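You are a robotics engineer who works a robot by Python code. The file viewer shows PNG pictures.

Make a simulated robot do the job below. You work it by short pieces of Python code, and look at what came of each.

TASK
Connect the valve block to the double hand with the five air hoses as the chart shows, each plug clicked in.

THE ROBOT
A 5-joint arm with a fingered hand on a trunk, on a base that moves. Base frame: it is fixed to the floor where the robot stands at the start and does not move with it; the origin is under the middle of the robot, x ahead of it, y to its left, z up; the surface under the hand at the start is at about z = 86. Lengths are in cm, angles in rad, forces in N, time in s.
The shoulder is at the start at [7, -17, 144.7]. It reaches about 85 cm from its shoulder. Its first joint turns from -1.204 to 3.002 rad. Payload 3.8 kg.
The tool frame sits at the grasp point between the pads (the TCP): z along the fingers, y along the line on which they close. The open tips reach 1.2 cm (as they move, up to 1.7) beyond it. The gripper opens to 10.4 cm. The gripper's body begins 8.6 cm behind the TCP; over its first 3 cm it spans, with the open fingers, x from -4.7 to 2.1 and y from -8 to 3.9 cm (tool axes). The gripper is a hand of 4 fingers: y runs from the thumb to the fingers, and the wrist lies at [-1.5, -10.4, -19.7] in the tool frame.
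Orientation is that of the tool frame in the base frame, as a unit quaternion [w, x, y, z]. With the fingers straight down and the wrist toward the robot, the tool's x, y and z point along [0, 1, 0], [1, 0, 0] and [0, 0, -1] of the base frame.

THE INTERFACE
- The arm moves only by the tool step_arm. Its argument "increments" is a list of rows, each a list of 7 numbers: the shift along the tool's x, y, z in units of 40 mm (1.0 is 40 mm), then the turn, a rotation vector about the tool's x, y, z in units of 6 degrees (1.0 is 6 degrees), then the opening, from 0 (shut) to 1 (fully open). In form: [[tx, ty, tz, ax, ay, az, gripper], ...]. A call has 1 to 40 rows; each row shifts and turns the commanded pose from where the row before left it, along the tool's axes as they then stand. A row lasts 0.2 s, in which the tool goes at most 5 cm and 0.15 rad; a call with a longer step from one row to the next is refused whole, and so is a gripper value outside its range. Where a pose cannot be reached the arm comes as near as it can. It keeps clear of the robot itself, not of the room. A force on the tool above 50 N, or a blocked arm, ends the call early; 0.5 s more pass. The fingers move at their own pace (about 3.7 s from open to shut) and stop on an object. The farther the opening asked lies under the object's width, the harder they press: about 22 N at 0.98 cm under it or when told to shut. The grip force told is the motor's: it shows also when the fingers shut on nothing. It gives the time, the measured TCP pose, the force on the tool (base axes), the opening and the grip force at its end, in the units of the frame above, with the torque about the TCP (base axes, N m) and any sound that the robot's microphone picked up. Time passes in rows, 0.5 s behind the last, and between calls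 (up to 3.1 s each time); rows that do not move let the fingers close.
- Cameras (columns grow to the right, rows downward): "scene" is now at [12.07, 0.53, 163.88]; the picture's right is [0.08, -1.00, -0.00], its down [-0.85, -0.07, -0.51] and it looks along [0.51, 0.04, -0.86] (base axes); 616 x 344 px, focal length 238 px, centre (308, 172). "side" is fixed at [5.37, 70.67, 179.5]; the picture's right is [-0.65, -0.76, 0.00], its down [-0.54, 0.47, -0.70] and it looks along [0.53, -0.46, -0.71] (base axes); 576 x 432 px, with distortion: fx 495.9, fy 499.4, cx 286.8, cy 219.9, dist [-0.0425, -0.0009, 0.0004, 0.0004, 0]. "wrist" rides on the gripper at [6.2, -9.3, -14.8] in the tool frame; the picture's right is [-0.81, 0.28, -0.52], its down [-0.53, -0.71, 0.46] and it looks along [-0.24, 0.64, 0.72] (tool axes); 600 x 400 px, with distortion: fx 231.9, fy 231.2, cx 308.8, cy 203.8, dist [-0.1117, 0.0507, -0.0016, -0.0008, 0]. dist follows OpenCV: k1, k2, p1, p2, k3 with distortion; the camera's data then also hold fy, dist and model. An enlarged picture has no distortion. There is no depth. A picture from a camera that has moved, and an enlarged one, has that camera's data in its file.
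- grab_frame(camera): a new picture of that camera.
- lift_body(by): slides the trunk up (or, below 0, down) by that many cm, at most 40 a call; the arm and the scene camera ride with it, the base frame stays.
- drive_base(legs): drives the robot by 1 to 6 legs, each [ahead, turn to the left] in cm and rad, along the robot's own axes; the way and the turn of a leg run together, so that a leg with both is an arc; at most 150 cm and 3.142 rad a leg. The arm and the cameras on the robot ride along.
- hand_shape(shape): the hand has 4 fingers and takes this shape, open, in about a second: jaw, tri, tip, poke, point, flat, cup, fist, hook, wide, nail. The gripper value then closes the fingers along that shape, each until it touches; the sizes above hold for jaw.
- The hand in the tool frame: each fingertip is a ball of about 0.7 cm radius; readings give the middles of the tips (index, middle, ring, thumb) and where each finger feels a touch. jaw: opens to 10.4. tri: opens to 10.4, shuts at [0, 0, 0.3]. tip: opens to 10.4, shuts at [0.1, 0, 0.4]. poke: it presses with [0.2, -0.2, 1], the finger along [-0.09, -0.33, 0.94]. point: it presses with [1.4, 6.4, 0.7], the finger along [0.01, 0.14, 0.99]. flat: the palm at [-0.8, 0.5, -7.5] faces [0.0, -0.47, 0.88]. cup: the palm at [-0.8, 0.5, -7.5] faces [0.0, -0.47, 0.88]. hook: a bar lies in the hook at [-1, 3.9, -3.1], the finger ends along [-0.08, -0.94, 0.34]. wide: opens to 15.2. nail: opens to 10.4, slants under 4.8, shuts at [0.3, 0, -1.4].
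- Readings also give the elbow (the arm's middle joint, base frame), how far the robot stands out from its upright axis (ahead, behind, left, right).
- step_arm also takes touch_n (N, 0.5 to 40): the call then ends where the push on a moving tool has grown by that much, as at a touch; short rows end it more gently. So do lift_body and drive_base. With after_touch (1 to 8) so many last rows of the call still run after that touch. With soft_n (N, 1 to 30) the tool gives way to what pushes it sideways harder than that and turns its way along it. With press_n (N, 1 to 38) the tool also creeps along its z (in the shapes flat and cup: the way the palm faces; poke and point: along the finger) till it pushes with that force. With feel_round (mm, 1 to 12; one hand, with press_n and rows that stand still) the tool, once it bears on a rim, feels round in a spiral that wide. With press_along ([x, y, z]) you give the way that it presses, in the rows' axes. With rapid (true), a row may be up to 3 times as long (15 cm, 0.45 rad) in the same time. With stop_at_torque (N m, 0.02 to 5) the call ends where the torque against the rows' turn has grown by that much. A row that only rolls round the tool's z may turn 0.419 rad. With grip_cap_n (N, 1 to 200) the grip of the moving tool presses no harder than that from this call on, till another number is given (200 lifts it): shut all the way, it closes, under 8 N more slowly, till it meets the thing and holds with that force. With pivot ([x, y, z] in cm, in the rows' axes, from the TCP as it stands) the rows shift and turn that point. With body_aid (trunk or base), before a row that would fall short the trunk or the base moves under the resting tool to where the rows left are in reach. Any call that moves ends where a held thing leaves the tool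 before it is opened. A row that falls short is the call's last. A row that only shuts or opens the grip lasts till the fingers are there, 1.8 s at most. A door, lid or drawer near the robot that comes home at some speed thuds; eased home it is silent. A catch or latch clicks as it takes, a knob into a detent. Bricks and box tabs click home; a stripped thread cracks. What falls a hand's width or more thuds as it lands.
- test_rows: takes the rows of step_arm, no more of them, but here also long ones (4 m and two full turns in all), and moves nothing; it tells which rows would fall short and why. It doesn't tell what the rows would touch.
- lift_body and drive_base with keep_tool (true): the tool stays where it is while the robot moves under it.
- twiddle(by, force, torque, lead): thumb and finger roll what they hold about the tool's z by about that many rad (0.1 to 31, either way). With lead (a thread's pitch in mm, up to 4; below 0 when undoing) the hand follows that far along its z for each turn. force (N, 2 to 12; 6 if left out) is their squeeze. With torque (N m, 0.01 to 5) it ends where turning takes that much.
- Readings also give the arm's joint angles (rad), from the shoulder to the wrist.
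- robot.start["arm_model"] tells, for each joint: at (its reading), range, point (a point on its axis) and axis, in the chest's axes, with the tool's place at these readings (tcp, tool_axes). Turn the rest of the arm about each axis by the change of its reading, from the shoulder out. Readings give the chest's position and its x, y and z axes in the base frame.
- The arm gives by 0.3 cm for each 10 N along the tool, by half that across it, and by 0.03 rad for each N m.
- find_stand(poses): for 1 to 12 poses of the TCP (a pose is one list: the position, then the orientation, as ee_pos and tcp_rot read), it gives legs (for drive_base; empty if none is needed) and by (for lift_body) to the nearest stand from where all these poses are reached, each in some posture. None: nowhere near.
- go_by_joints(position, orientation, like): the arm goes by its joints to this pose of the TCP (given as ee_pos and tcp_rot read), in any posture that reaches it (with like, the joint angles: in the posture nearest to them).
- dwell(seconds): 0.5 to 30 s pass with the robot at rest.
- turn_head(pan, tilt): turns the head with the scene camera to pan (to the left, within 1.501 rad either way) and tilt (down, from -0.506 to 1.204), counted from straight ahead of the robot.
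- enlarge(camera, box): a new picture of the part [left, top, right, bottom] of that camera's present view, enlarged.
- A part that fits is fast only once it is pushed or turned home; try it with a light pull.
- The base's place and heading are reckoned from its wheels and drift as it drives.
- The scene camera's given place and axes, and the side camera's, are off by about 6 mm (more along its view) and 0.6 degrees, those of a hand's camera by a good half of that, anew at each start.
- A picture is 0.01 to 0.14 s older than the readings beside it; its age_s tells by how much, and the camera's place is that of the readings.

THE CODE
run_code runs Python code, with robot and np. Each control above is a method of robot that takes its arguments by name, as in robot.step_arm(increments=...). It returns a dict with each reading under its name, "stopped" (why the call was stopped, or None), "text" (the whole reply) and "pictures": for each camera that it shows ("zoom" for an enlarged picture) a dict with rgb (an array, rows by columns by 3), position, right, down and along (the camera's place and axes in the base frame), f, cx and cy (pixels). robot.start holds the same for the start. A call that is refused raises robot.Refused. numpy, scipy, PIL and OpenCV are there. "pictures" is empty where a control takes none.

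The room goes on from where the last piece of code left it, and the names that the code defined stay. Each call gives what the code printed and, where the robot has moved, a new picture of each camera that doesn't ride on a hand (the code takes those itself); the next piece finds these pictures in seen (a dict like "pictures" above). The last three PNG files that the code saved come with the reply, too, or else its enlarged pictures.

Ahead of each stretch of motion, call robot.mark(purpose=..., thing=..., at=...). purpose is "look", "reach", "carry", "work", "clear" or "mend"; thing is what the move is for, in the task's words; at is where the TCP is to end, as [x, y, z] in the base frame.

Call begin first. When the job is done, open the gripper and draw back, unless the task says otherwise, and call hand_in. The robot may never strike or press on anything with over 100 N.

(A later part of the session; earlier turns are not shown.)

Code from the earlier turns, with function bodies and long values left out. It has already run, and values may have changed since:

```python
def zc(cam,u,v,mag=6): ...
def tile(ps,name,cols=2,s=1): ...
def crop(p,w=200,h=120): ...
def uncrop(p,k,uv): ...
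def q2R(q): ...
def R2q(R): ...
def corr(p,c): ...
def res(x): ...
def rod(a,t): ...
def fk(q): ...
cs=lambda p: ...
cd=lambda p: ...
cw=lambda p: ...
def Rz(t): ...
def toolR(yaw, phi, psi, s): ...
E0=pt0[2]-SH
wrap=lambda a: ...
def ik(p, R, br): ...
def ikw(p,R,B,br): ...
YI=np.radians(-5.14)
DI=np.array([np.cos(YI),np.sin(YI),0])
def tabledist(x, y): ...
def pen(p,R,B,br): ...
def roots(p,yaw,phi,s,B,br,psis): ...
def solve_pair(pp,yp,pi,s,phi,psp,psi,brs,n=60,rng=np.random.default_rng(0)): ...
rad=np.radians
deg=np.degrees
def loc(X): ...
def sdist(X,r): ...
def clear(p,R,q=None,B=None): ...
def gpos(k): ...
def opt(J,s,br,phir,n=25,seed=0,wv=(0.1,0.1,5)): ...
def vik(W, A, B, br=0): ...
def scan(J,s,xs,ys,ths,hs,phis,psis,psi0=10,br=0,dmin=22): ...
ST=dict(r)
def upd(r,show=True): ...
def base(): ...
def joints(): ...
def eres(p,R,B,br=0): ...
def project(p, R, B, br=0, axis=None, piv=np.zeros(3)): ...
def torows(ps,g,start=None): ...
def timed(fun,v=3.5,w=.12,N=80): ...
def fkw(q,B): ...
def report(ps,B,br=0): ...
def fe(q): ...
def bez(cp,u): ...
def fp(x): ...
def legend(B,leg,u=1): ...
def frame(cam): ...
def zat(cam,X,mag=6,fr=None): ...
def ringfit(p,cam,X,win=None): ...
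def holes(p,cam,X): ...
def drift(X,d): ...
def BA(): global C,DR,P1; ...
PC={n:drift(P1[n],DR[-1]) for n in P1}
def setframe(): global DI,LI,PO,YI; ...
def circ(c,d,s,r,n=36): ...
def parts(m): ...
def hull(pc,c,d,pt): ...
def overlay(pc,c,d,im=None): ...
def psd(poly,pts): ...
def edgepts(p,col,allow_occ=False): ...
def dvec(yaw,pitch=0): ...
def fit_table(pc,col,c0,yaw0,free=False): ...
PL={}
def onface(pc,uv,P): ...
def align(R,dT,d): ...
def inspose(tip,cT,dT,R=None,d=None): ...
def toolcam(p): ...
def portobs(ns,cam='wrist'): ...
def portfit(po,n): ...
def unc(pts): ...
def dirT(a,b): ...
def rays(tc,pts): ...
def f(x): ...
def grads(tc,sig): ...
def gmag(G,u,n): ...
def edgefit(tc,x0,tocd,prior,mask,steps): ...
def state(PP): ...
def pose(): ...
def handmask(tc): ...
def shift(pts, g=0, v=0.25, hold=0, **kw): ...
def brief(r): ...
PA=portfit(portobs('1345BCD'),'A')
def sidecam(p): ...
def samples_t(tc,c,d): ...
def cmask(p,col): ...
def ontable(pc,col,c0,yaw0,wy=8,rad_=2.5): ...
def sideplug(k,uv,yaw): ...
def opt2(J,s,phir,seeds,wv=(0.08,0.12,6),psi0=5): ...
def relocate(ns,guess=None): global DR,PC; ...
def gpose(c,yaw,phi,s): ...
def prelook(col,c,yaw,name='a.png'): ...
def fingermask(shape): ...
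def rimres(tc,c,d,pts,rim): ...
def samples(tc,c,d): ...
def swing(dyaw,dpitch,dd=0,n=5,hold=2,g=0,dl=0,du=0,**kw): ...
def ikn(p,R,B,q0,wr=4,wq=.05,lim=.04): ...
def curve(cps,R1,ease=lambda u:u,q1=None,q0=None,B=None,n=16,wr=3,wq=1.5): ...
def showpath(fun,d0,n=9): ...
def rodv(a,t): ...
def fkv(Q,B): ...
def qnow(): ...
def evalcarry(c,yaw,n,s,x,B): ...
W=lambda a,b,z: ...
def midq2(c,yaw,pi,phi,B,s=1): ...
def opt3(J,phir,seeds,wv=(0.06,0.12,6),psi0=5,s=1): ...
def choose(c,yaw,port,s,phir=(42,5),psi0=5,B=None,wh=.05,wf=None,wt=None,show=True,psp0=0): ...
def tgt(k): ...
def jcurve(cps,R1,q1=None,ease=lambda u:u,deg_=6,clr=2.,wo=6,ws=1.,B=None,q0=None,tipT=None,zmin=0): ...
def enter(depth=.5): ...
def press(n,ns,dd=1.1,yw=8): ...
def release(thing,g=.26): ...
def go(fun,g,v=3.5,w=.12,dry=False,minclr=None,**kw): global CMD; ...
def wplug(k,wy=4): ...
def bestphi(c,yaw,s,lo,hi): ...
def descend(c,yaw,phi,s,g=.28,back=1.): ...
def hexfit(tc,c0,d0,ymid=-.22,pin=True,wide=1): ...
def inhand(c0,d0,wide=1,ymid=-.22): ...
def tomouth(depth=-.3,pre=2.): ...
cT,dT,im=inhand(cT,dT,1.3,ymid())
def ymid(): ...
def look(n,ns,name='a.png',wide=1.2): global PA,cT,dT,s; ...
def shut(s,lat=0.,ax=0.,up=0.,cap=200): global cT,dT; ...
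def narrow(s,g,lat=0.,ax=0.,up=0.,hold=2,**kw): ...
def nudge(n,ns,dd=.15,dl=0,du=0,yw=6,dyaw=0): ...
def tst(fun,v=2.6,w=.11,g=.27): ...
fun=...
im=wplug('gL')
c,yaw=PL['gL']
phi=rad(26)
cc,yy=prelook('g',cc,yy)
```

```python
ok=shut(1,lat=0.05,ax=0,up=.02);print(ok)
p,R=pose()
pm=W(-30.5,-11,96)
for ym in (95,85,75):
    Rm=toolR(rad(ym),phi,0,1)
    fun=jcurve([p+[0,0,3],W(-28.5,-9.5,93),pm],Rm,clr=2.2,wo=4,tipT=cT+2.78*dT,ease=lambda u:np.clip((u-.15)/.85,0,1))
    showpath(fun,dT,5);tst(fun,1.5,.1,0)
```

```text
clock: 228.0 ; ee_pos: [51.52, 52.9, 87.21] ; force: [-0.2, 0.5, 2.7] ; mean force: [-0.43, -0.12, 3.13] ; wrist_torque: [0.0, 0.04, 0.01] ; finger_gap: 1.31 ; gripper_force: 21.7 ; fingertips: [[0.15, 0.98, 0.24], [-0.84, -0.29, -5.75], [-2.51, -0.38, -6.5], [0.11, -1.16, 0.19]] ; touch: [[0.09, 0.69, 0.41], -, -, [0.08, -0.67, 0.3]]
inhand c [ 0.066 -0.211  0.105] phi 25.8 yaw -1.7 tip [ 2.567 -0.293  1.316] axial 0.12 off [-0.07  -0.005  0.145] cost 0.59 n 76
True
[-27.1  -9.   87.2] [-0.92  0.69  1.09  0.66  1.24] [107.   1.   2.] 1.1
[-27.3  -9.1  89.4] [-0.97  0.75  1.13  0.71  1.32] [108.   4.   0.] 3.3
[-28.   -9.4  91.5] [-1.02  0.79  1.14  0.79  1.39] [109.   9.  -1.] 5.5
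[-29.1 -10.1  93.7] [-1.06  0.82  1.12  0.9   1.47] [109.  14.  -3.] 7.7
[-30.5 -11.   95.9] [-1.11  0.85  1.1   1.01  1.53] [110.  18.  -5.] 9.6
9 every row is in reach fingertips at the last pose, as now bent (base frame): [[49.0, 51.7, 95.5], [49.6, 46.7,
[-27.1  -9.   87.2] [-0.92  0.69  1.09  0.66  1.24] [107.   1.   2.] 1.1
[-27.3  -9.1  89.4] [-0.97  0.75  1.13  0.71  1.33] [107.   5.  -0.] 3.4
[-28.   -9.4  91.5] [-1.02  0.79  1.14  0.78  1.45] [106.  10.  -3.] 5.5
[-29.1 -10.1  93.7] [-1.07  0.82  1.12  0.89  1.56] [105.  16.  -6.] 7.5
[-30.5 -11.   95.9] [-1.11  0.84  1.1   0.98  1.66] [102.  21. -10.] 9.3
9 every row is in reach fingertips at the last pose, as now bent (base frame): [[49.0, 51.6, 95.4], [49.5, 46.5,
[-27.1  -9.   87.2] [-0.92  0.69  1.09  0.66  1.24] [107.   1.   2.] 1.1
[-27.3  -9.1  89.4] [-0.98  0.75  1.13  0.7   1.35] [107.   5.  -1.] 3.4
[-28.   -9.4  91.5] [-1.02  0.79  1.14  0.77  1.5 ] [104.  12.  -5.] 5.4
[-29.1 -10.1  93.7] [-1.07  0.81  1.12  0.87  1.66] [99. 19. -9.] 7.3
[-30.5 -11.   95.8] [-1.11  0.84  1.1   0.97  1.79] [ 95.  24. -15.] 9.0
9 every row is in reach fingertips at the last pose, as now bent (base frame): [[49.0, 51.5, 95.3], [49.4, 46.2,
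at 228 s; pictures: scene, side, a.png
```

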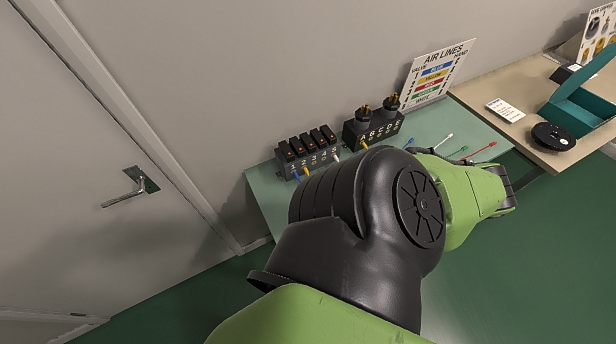

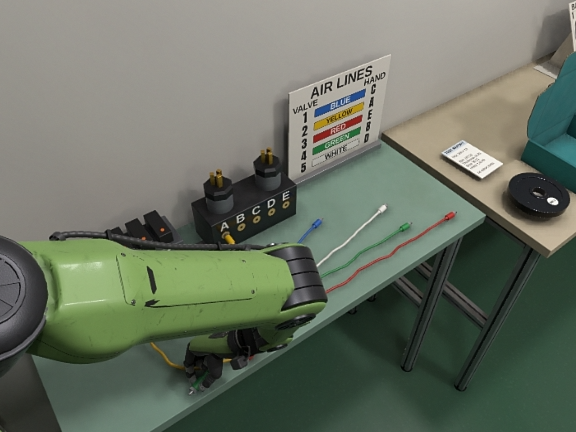

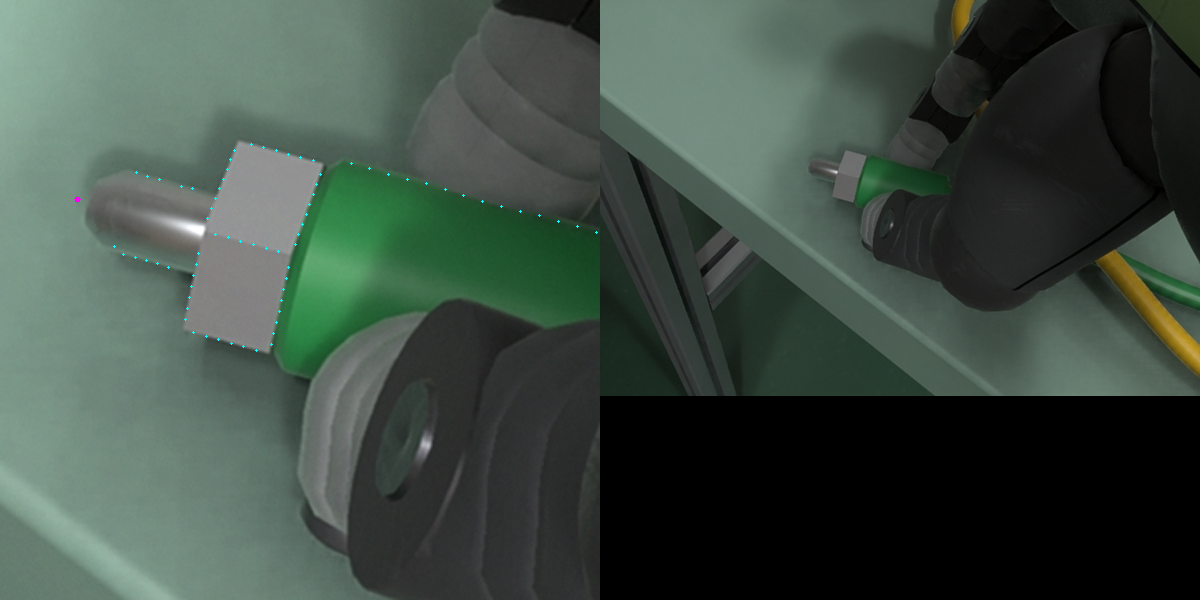

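```python
pa,Ra=inspose(PC['4']-1.3*DI,cT,dT,toolR(YI,phi,0,1))
robot.mark(purpose='carry',thing='green hose, plug for valve port 4',at=pa.round(1).tolist())
pm=W(-31,-11,95.5)
fun=jcurve([p+[0,0,3.5],W(-28.3,-9.5,93.5),pm],toolR(rad(75),phi,0,1),clr=2.2,wo=4,tipT=cT+2.78*dT,ease=lambda u:np.clip((u-.15)/.85,0,1))
r=go(fun,0,v=1.4,w=.10,minclr=.7)
cT,dT,im=inhand(cT,dT,1.3,ymid())
tile([im,frame('wrist'),zc('side',235,340,3)],'a.png',3,1)
```

```text
rows 9 qmin [-1.113  0.703  1.1    0.67   1.255] qmax [-0.929  0.821  1.149  0.947  1.777] dq 0.1 hand clr 1.53 arm clr 12.5 e 0.001
clock: 230.3 ; ee_pos: [47.53, 51.16, 95.33] ; force: [-0.2, -0.1, 0.2] ; wrist_torque: [0.02, 0.0, 0.0] ; finger_gap: 1.28 ; gripper_force: 21.9 ; fingertips: [[0.15, 0.98, 0.24], [-0.88, -0.19, -5.94], [-2.51, -0.38, -6.5], [0.1, -1.09, 0.24]] ; touch: [[0.1, 0.78, 0.37], -, -, [0.04, -0.72, 0.32]]
err [ 0.017 -0.037 -0.201] [-0.213 -0.062  0.317]
inhand c [-0.074  0.07   0.521] phi 23.2 yaw -2.8 tip [ 2.479 -0.066  1.614] axial 0.07 off [ 0.107  0.012 -0.25 ] cost 0.68 n 78
at 230 s; pictures: scene, side, a.png
```

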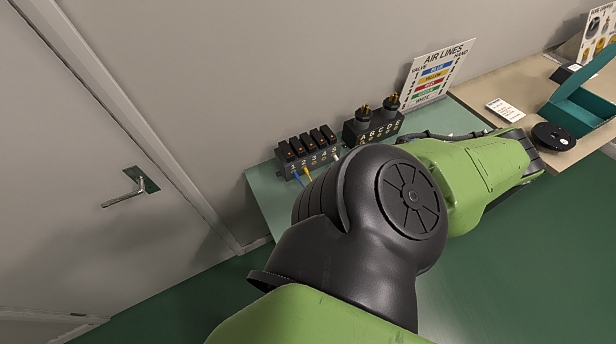

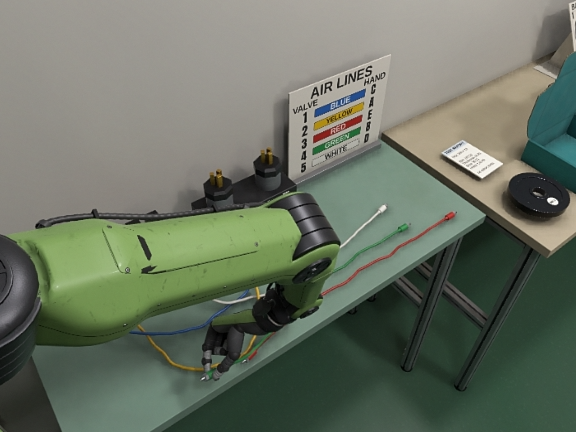

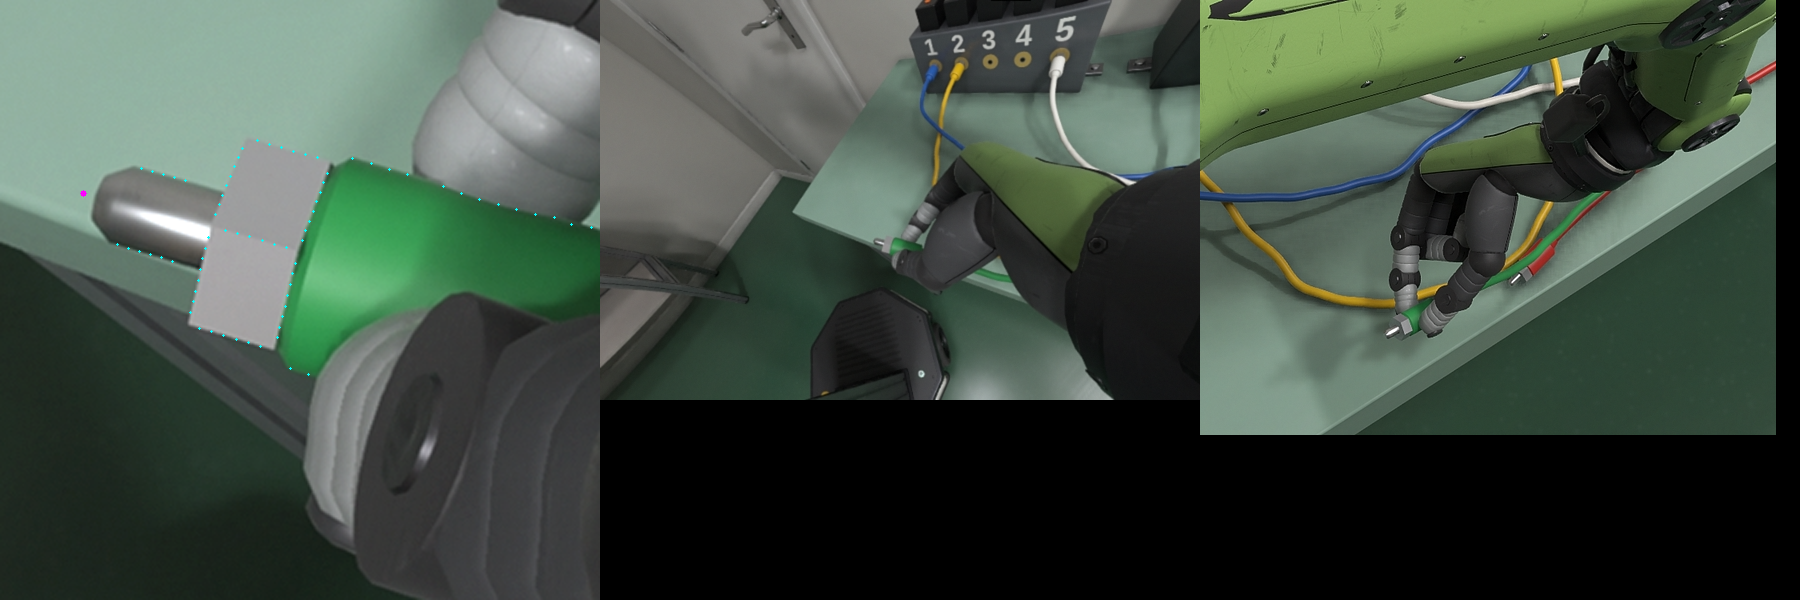

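```python
p,R=pose()
pa,Ra=inspose(PC['4']-1.3*DI+[0,0,.3],cT,dT,toolR(YI,phi,0,1))
for q0 in (joints(),qnow()):
    fun=jcurve([W(-24,-10.5,97),W(-13,-10.5,96),W(-7.5,-12.5,94.5),pa],Ra,clr=2.2,wo=4,zmin=91,tipT=cT+2.78*dT,ease=lambda u:u**1.2,q0=q0)
    t,ps=tst(fun,2.,.1,0)
    if 'every' in t: break
showpath(fun,dT)
r=go(fun,0,v=2.,w=.10,minclr=1.5)
look('4','34')
```

```text
25 every row is in reach fingertips at the last pose, as now bent (base frame): [[74.0, 45.3, 91.9], [71.0, 47.4,
[-30.9 -11.   95.3] [-1.12  0.82  1.12  0.94  1.77] [ 95.  26. -15.] 8.5
[-27.2 -10.8  95.8] [-1.09  0.88  1.11  0.9   1.94] [ 89.  27. -19.] 8.7
[-23.  -10.9  95.9] [-1.06  0.95  1.11  0.82  2.14] [ 79.  26. -24.] 8.6
[-18.5 -11.   95.8] [-1.04  1.01  1.13  0.69  2.38] [ 67.  22. -30.] 8.2
[-14.  -11.2  95.2] [-1.04  1.08  1.21  0.45  2.64] [ 54.  16. -33.] 7.6
[-10.4 -11.3  94.1] [-1.04  1.13  1.35  0.08  2.83] [ 42.   9. -29.] 6.7
[ -7.9 -11.9  93.5] [-0.98  1.09  1.5  -0.39  2.9 ] [ 29.   6. -18.] 5.6
[ -5.9 -12.9  93.3] [-0.78  0.95  1.56 -0.88  2.82] [15.  5. -5.] 4.7
[ -4.2 -13.4  92.2] [-0.42  0.78  1.4  -1.32  2.65] [-5. -0.  5.] 3.5
rows 25 qmin [-1.109  0.776  1.106 -1.323  1.801] qmax [-0.421  1.126  1.558  0.938  2.903] dq 0.14 hand clr 3.47 arm clr 10.4 e 0.001
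clock: 236.3 ; ee_pos: [73.96, 46.43, 92.23] ; force: [0.0, -0.4, -0.7] ; wrist_torque: [0.0, 0.02, 0.03] ; finger_gap: 1.27 ; gripper_force: 22.1 ; fingertips: [[0.02, 1.23, 0.28], [-0.88, -0.19, -5.94], [-2.51, -0.38, -6.5], [0.23, -1.07, 0.16]] ; touch: [[0.15, 0.77, 0.39], -, -, [0.08, -0.58, 0.27]]
err [ 0.006 -0.203 -0.159] [-0.168  0.104  0.175]
3 left -0.03 up 0.36 1.31 | 4 left 0.11 up 0.44 1.38 | 
portfit [ 0.098 -0.16   0.041  0.189 -0.044] sd [0.015 0.029 0.052] cost 0.3
inhand c [-0.114  0.127  0.594] phi 22.2 yaw -4.4 tip [ 2.452 -0.086  1.642] axial 0.09 off [ 0.134  0.011 -0.326] cost 0.66 n 72
PIN depth -1.39 left -0.02 up 0.06 | yaw 1.9 pitch 0.7 roll 4.8
at 238 s; pictures: scene, side, a.png
```

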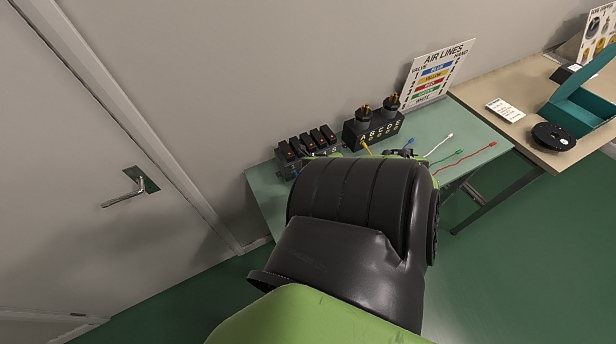

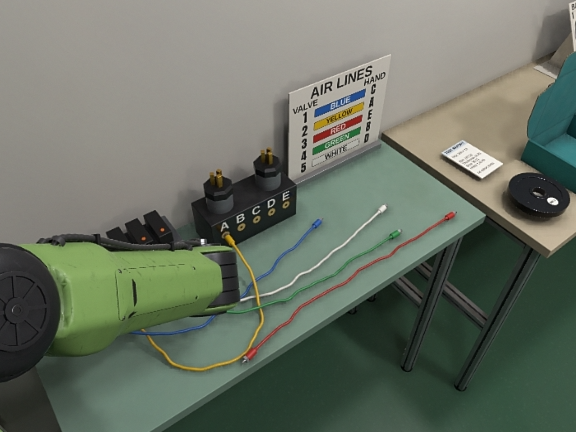

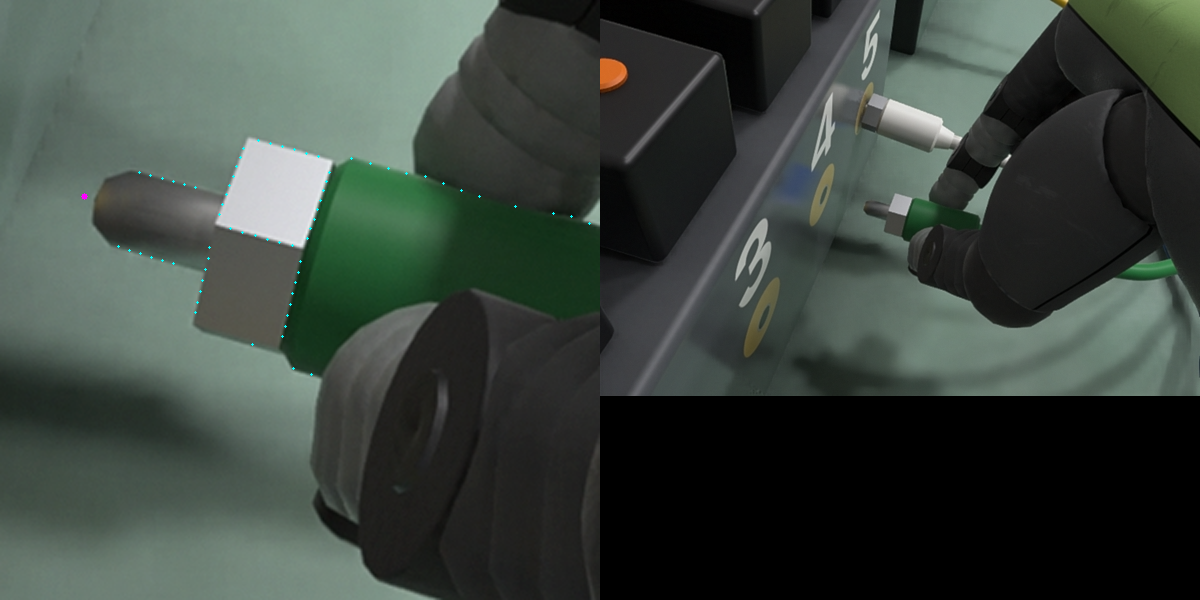

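```python
_ymid0=ymid
def ymid(): return .35*_ymid0()+.65*(ST['finger_gap']/2-.61)
cT,dT,im=inhand(cT,dT,1.3,ymid());s=state(PA)
robot.mark(purpose='work',thing='green hose, plug into valve port 4',at=(pa+2.2*DI).round(1).tolist())
tomouth(-.3,pre=1)
look('4','34','a.png')
if abs(s[1])<.4 and abs(s[2])<.45 and ST['finger_gap']>.6:
    r=enter()
    look('4','34','b.png')
```

```text
inhand c [-0.064  0.057  0.503] phi 22.6 yaw -3.7 tip [ 2.497 -0.125  1.568] axial 0.07 off [ 0.097  0.01  -0.231] cost 0.64 n 75
PIN depth -1.37 left 0.03 up 0.14 | yaw 1.2 pitch 0.4 roll 4.8
rows 3 qmin [-0.398  0.761  1.33  -1.33   2.618] qmax [-0.352  0.771  1.372 -1.319  2.637] dq 0.02 hand clr 2.24 arm clr 8.8 e 0.0
clock: 239.4 ; ee_pos: [75.13, 46.31, 91.95] ; force: [-0.3, -0.4, -0.4] ; wrist_torque: [-0.01, -0.02, -0.02] ; finger_gap: 1.26 ; gripper_force: 21.8 ; fingertips: [[0.02, 1.23, 0.28], [-0.88, -0.19, -5.94], [-2.51, -0.38, -6.5], [0.13, -1.09, 0.19]] ; touch: [[0.04, 0.8, 0.37], -, -, [0.04, -0.62, 0.37]]

inhand c [-0.051  0.027  0.423] phi 22.9 yaw -3.7 tip [ 2.505 -0.151  1.503] axial 0.09 off [ 0.068  0.011 -0.158] cost 0.64 n 79
PIN depth -0.35 left 0.01 up 0.02 | yaw -1.2 pitch -0.3 roll 5.1
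clock: 245.7 ; ee_pos: [75.61, 46.22, 91.73] ; force: [-5.2, 0.4, 1.3] ; mean force: [-4.19, 0.07, 1.01] ; wrist_torque: [0.03, 0.0, 0.01] ; finger_gap: 1.3 ; gripper_force: 22.3 ; fingertips: [[0.06, 1.14, 0.25], [-0.88, -0.19, -5.94], [-2.51, -0.38, -6.5], [-0.02, -1.09, 0.12]] ; touch: [[0.02, 0.74, 0.33], -, -, [-0.08, -0.79, 0.24]]

inhand c [-0.196  0.047  0.523] phi 19.7 yaw -9.0 tip [ 2.389 -0.388  1.449] axial 0.20 off [ 0.107  0.017 -0.291] cost 0.76 n 70
PIN depth 0.15 left 0.15 up -0.22 | yaw 4.2 pitch 2.3 roll 5.1
at 246 s; pictures: scene, side, a.png, b.png
```

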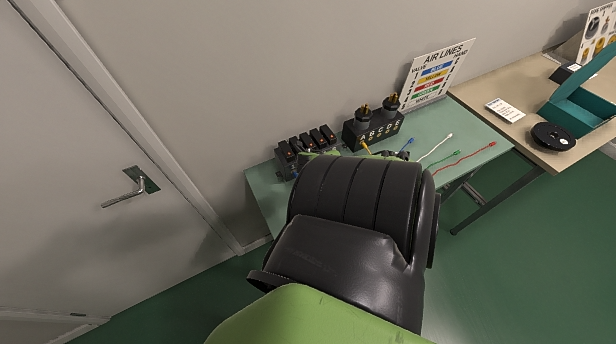

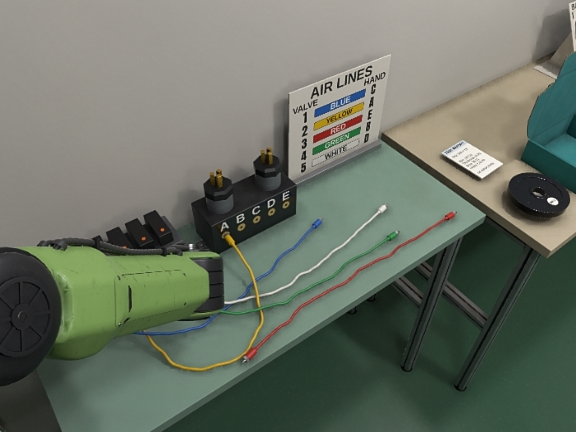

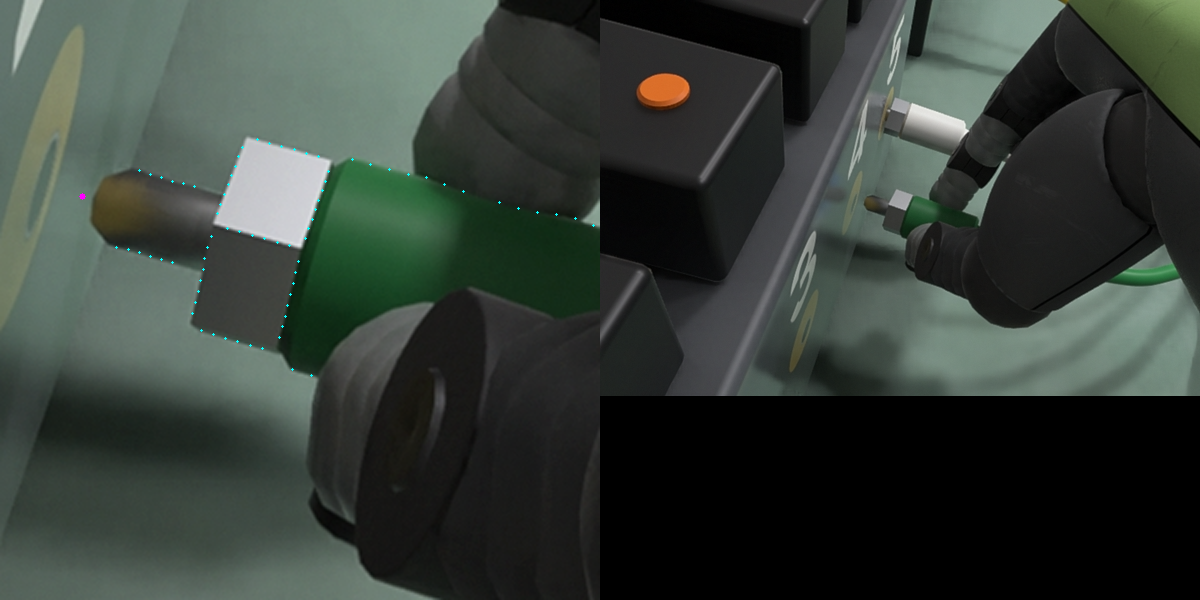

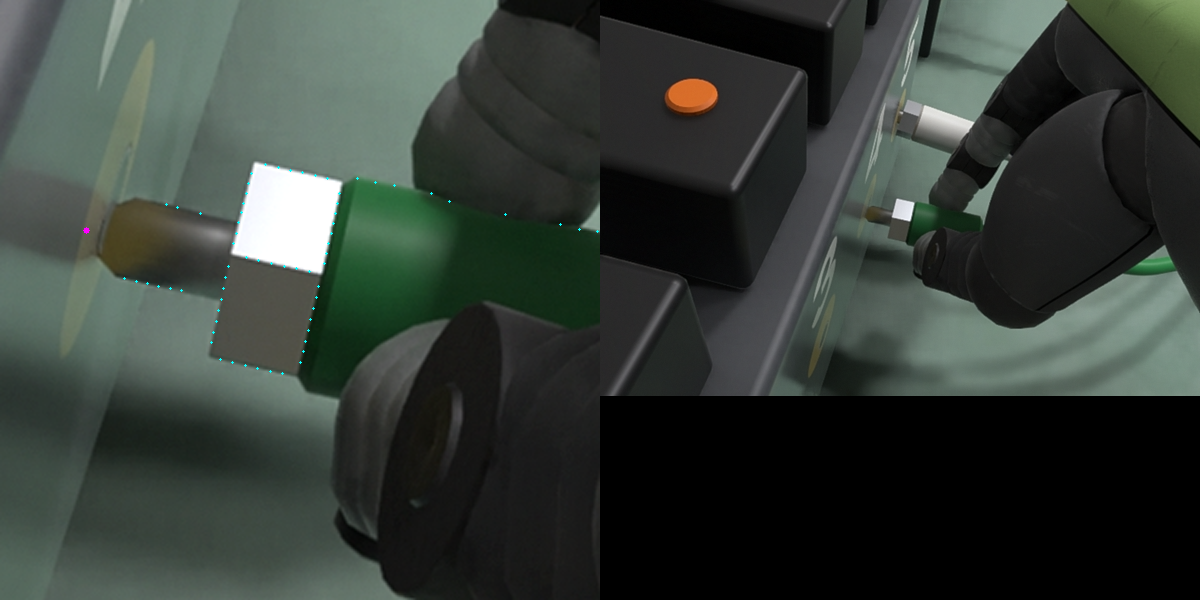

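```python
r=shift([[-.45,0,0.03],[-.55,-.13,.14]],v=.3)
look('4','34','a.png')
```

```text
clock: 246.8 ; ee_pos: [75.45, 46.11, 91.95] ; force: [-0.6, 0.7, -0.4] ; wrist_torque: [-0.01, 0.01, 0.0] ; finger_gap: 1.31 ; gripper_force: 22.4 ; fingertips: [[0.06, 1.14, 0.25], [-0.88, -0.19, -5.94], [-2.51, -0.38, -6.5], [0.2, -1.03, 0.23]] ; touch: [[-0.02, 0.71, 0.46], -, -, [0.11, -0.66, 0.35]]

inhand c [-0.019  0.029  0.571] phi 22.6 yaw 2.6 tip [2.545 0.157 1.639] axial 0.01 off [ 0.113  0.009 -0.273] cost 0.55 n 80
PIN depth 0.08 left -0.44 up -0.08 | yaw -7.5 pitch 0.6 roll 5.1
at 251 s; pictures: scene, side, a.png
```

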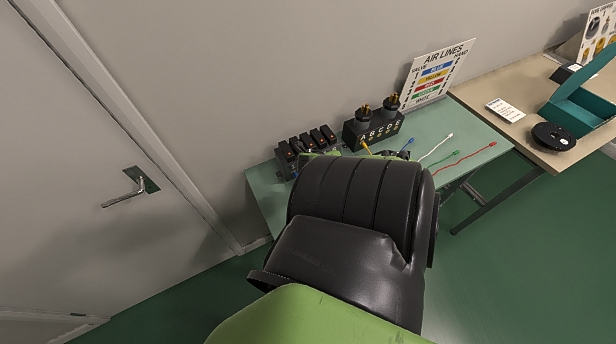

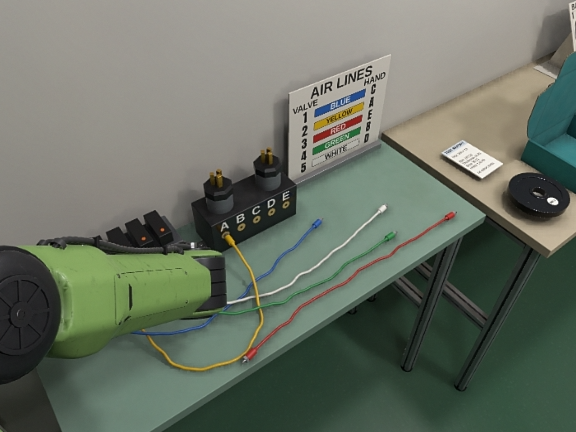

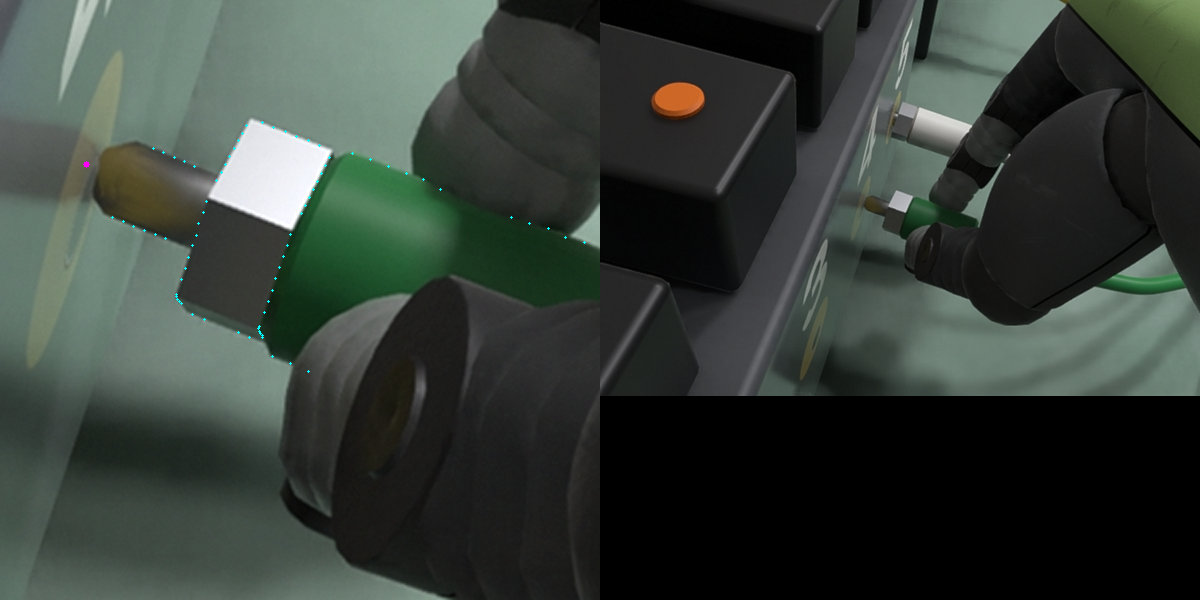

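```python
r=shift([[-.1,.42,.17]],v=.25)
look('4','34','a.png')
```

```text
clock: 251.6 ; ee_pos: [75.34, 46.53, 91.98] ; force: [-0.5, -0.3, -0.1] ; wrist_torque: [0.02, -0.01, 0.04] ; finger_gap: 1.33 ; gripper_force: 22.2 ; fingertips: [[0.06, 1.14, 0.25], [-0.88, -0.19, -5.94], [-2.51, -0.38, -6.5], [-0.03, -1.03, 0.15]] ; touch: [[-0.03, 0.85, 0.43], -, -, [0.02, -0.58, 0.37]]

inhand c [-0.116  0.057  0.514] phi 22.3 yaw -4.2 tip [ 2.45  -0.146  1.564] axial 0.12 off [ 0.106  0.007 -0.259] cost 0.54 n 74
PIN depth -0.08 left 0.22 up 0.04 | yaw -0.6 pitch 0.4 roll 5.1
at 252 s; pictures: scene, side, a.png
```

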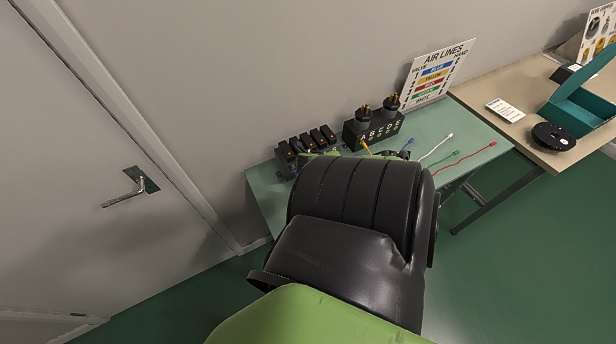

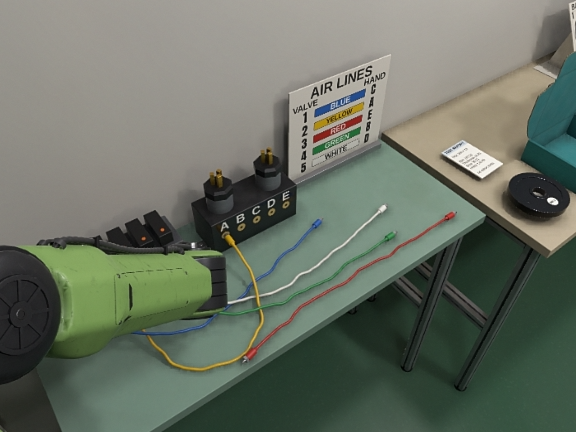

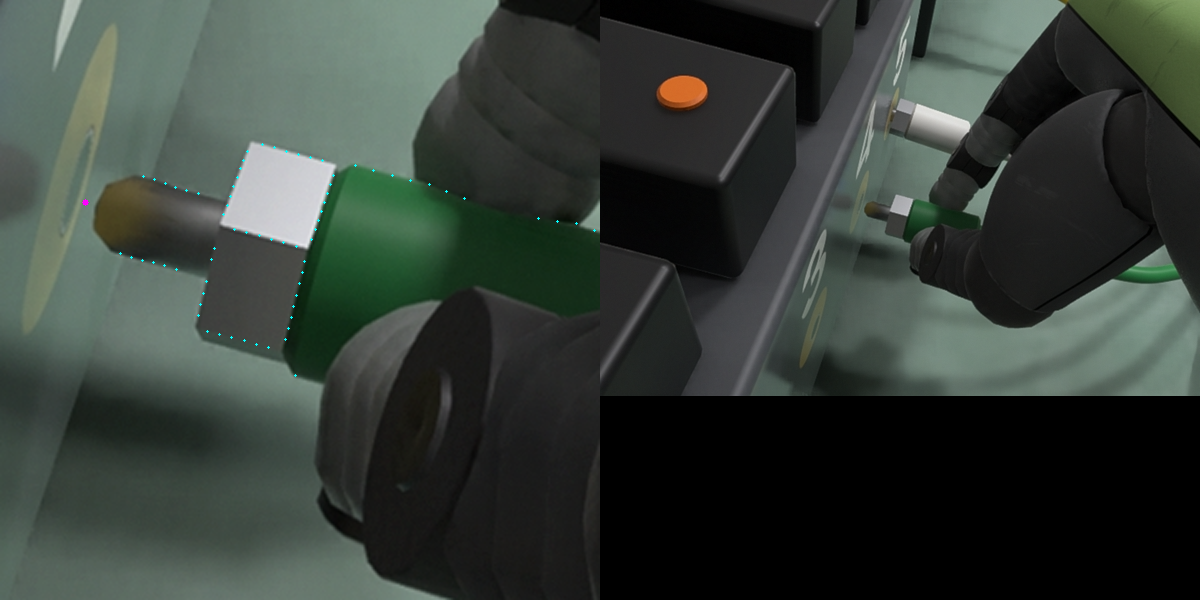

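```python
r=shift([[0,-.16,.09],[.02,-.16,.09],[.7,-.16,.09]],v=.25,hold=2,touch_n=6)
look('4','34','a.png')
```

```text
clock: 253.4 ; ee_pos: [75.75, 46.29, 92.29] ; force: [-3.4, -0.5, 0.3] ; mean force: [-3.04, -0.22, 0.15] ; wrist_torque: [-0.01, 0.05, 0.01] ; finger_gap: 1.28 ; gripper_force: 22.1 ; fingertips: [[0.06, 1.14, 0.25], [-0.88, -0.19, -5.94], [-2.51, -0.38, -6.5], [-0.03, -1.03, 0.15]] ; touch: [[0.09, 0.83, 0.37], -, -, [0.02, -0.61, 0.29]]

inhand c [-0.123  0.052  0.468] phi 23.0 yaw -6.4 tip [ 2.42  -0.257  1.548] axial 0.14 off [ 0.095  0.007 -0.222] cost 0.60 n 70
PIN depth 0.23 left 0.01 up 0.23 | yaw 1.3 pitch -0.6 roll 5.4
at 253 s; pictures: scene, side, a.png
```

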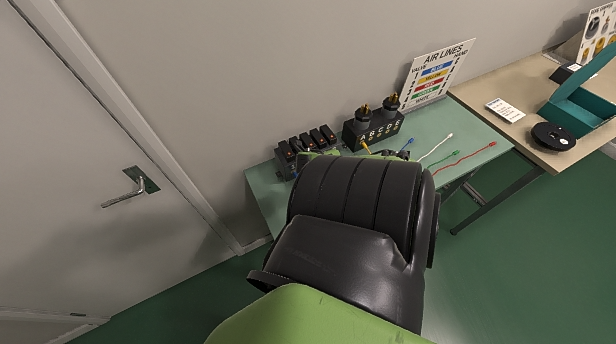

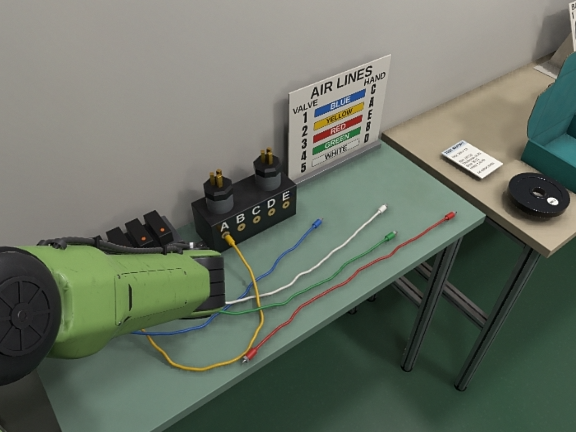

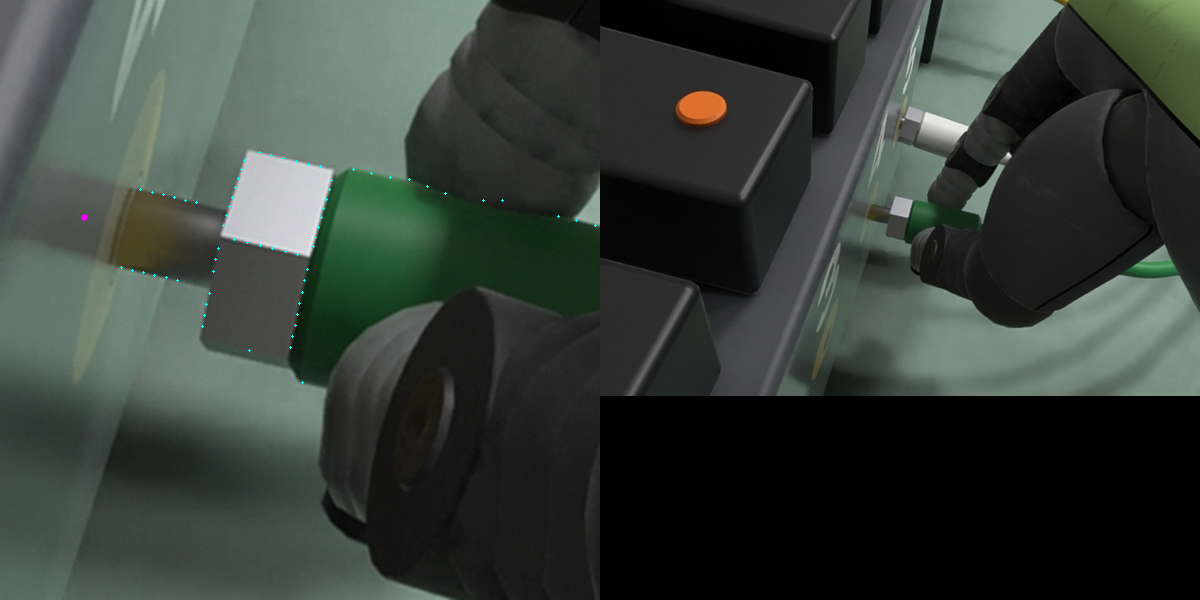

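```python
def press2(n,ns,dd=1.2,yw=9,dl=0,du=0,back=None,n_=6):
    sg=int(np.sign(dT[0]))
    r=swing(-yw*sg,0,dd=dd,dl=dl,du=du,n=n_,hold=2)
    if r.get('heard'):
        F=np.array(r.get('mean force',r['force']))@DI
        r2=swing((back or yw*.8)*sg,0,dd=(F-3.5)/15,du=-.08,n=5,hold=2)
    else: print('NO SNAP')
    look(n,ns)
press2('4','3',dd=1.25,yw=9,dl=.05,du=.03)
```

```text
rows 8 qmin [-0.308  0.731  1.195 -1.435  2.607] qmax [-0.187  0.758  1.302 -1.361  2.616] dq 0.02 hand clr -0.13 arm clr 5.8 e 0.0
clock: 255.3 ; ee_pos: [76.64, 46.3, 92.14] ; force: [-9.8, 0.7, -0.1] ; mean force: [-11.1, 1.72, 0.68] ; wrist_torque: [-0.01, 0.04, -0.01] ; finger_gap: 1.26 ; gripper_force: 22.3 ; fingertips: [[0.05, 1.26, 0.36], [-0.88, -0.19, -5.94], [-2.51, -0.38, -6.5], [-0.21, -1.05, 0.12]] ; touch: [[-0.03, 0.8, 0.38], -, -, [-0.2, -0.58, 0.34]] ; heard: snap
F axial -11.2 left 0.8 up 0.7
rows 7 qmin [-0.289  0.732  1.198 -1.416  2.593] qmax [-0.198  0.751  1.279 -1.358  2.601] dq 0.02 hand clr 0.25 arm clr 6.1 e 0.0
clock: 257.4 ; ee_pos: [76.35, 46.45, 92.14] ; force: [2.4, 1.3, -0.8] ; mean force: [1.13, 0.73, -0.28] ; wrist_torque: [0.01, 0.0, 0.17] ; finger_gap: 1.17 ; gripper_force: 22.3 ; fingertips: [[0.15, 1.1, 0.35], [-0.88, -0.19, -5.94], [-2.51, -0.38, -6.5], [0.33, -1.06, 0.2]] ; touch: [[-0.07, 0.66, 0.36], -, -, [0.2, -0.59, 0.42]]
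F axial 1.1 left 0.8 up -0.3

inhand c [-0.052 -0.     0.562] phi 21.6 yaw -3.8 tip [ 2.527 -0.184  1.584] axial 0.05 off [ 0.11   0.002 -0.278] cost 0.34 n 60
PIN depth 0.99 left -0.00 up 0.14 | yaw -2.6 pitch 0.9 roll 5.5
at 257 s; pictures: scene, side, a.png
```

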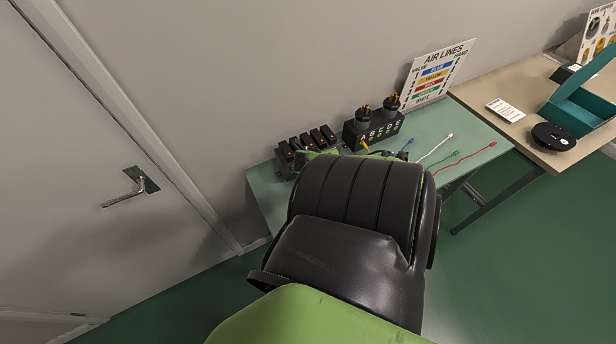

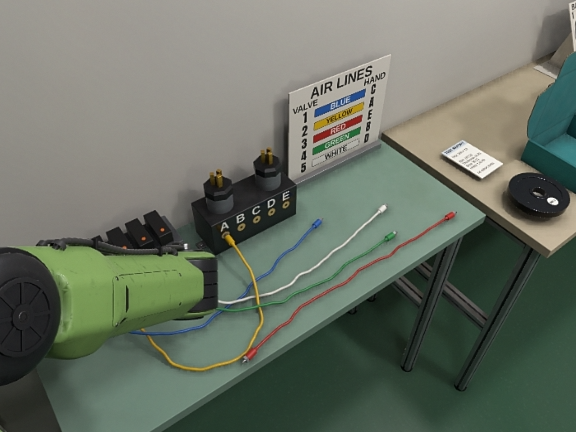

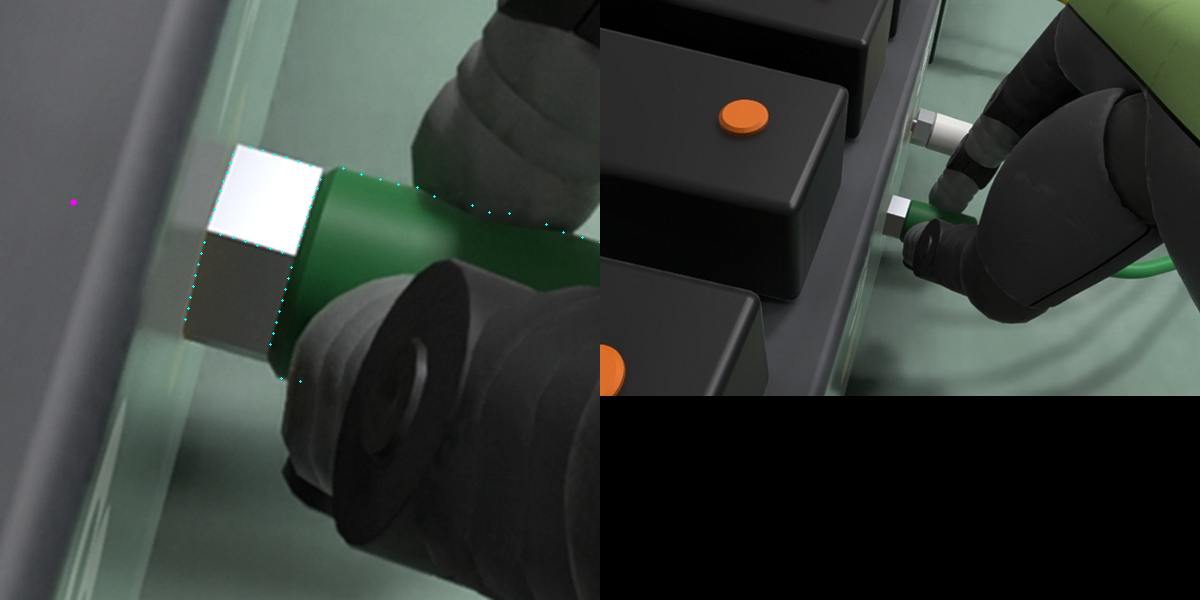

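```python
a0=zat('wrist',PC['5']-1*DI);a1=zat('wrist',PC['4']-1*DI)
r2=swing(3,0,dd=-.35,du=-.06,n=3,hold=2)
look('4','3','b.png')
tile([a0,a1,zat('wrist',PC['5']-1*DI),zat('wrist',PC['4']-1*DI)],'a.png',2,1.2)
tile([frame('wrist')],'c.png',1,2)
```

```text
Traceback (most recent call last):
  File "code14", line 23, in project
    e=eres(p-R@piv,R,B,br)
  File "code14", line 17, in eres
    o=ikw(p,R,B,br)
  File "code8", line 39, in ikw
    Rb=Rz(B[2]);return ik(Rb.T@(p-np.array([B[0],B[1],B[3]])),Rb.T@R,br)
                       ~~^^^^^^^^^^^^^^^^^^^^^^^^^^^^^^^^^^^^^^^^^^^^^^^
  File "code8", line 25, in ik
    q4=np.arccos(c)+a1-a2
       ~~~~~~~~~~~~^~~
TypeError: unsupported operand type(s) for +: 'float' and 'dict'
at 257 s; pictures: 802_zoom.png, 804_zoom.png
```

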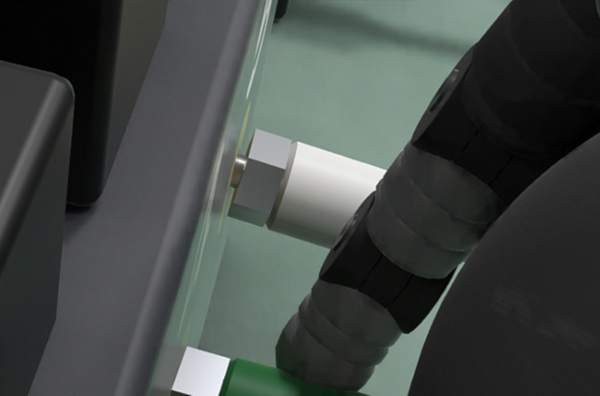

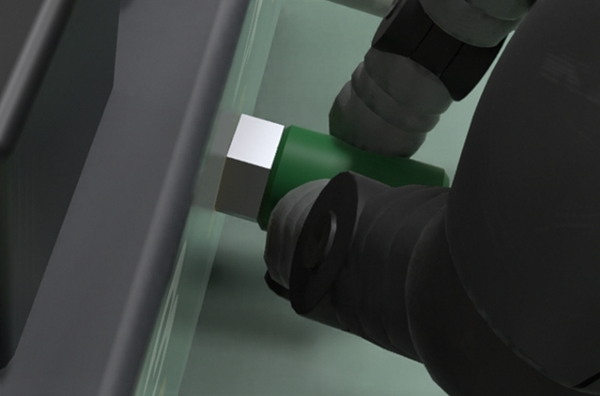

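```python
IM0,IM1=a0,a1
a1=np.arctan2(E0[0],-E0[2])
print(ikw(*pose(),base(),0),joints())
r2=swing(3,0,dd=-.35,du=-.06,n=3,hold=2)
look('4','3','b.png')
tile([IM0,IM1,zat('wrist',PC['5']-1*DI),zat('wrist',PC['4']-1*DI)],'a.png',2,1.2)
tile([frame('wrist')],'c.png',1,2)
```

```text
(array([-0.297,  0.754,  1.286, -1.352,  2.599]), np.float64(-0.0027478067796615317)) [-0.295  0.756  1.292 -1.36   2.601]
rows 5 qmin [-0.343  0.759  1.298 -1.338  2.597] qmax [-0.313  0.767  1.32  -1.312  2.599] dq 0.01 hand clr 1.05 arm clr 7.8 e 0.0
clock: 258.7 ; ee_pos: [76.08, 46.4, 92.09] ; force: [4.6, 0.0, -0.9] ; mean force: [5.62, 0.16, 0.15] ; wrist_torque: [-0.03, -0.01, 0.1] ; finger_gap: 1.16 ; gripper_force: 22.1 ; fingertips: [[0.1, 0.98, 0.32], [-0.88, -0.19, -5.94], [-2.51, -0.38, -6.5], [0.43, -0.9, 0.26]] ; touch: [[0.11, 0.72, 0.34], -, -, [0.32, -0.54, 0.39]]
F axial 5.6 left 0.6 up 0.1

inhand c [ 0.071 -0.009  0.731] phi 19.1 yaw -0.7 tip [ 2.698 -0.045  1.64 ] axial -0.11 off [ 0.136  0.007 -0.394] cost 0.49 n 62
PIN depth 1.03 left 0.07 up 0.12 | yaw -2.8 pitch 3.9 roll 5.0
at 259 s; pictures: scene, side, b.png, a.png, c.png
```

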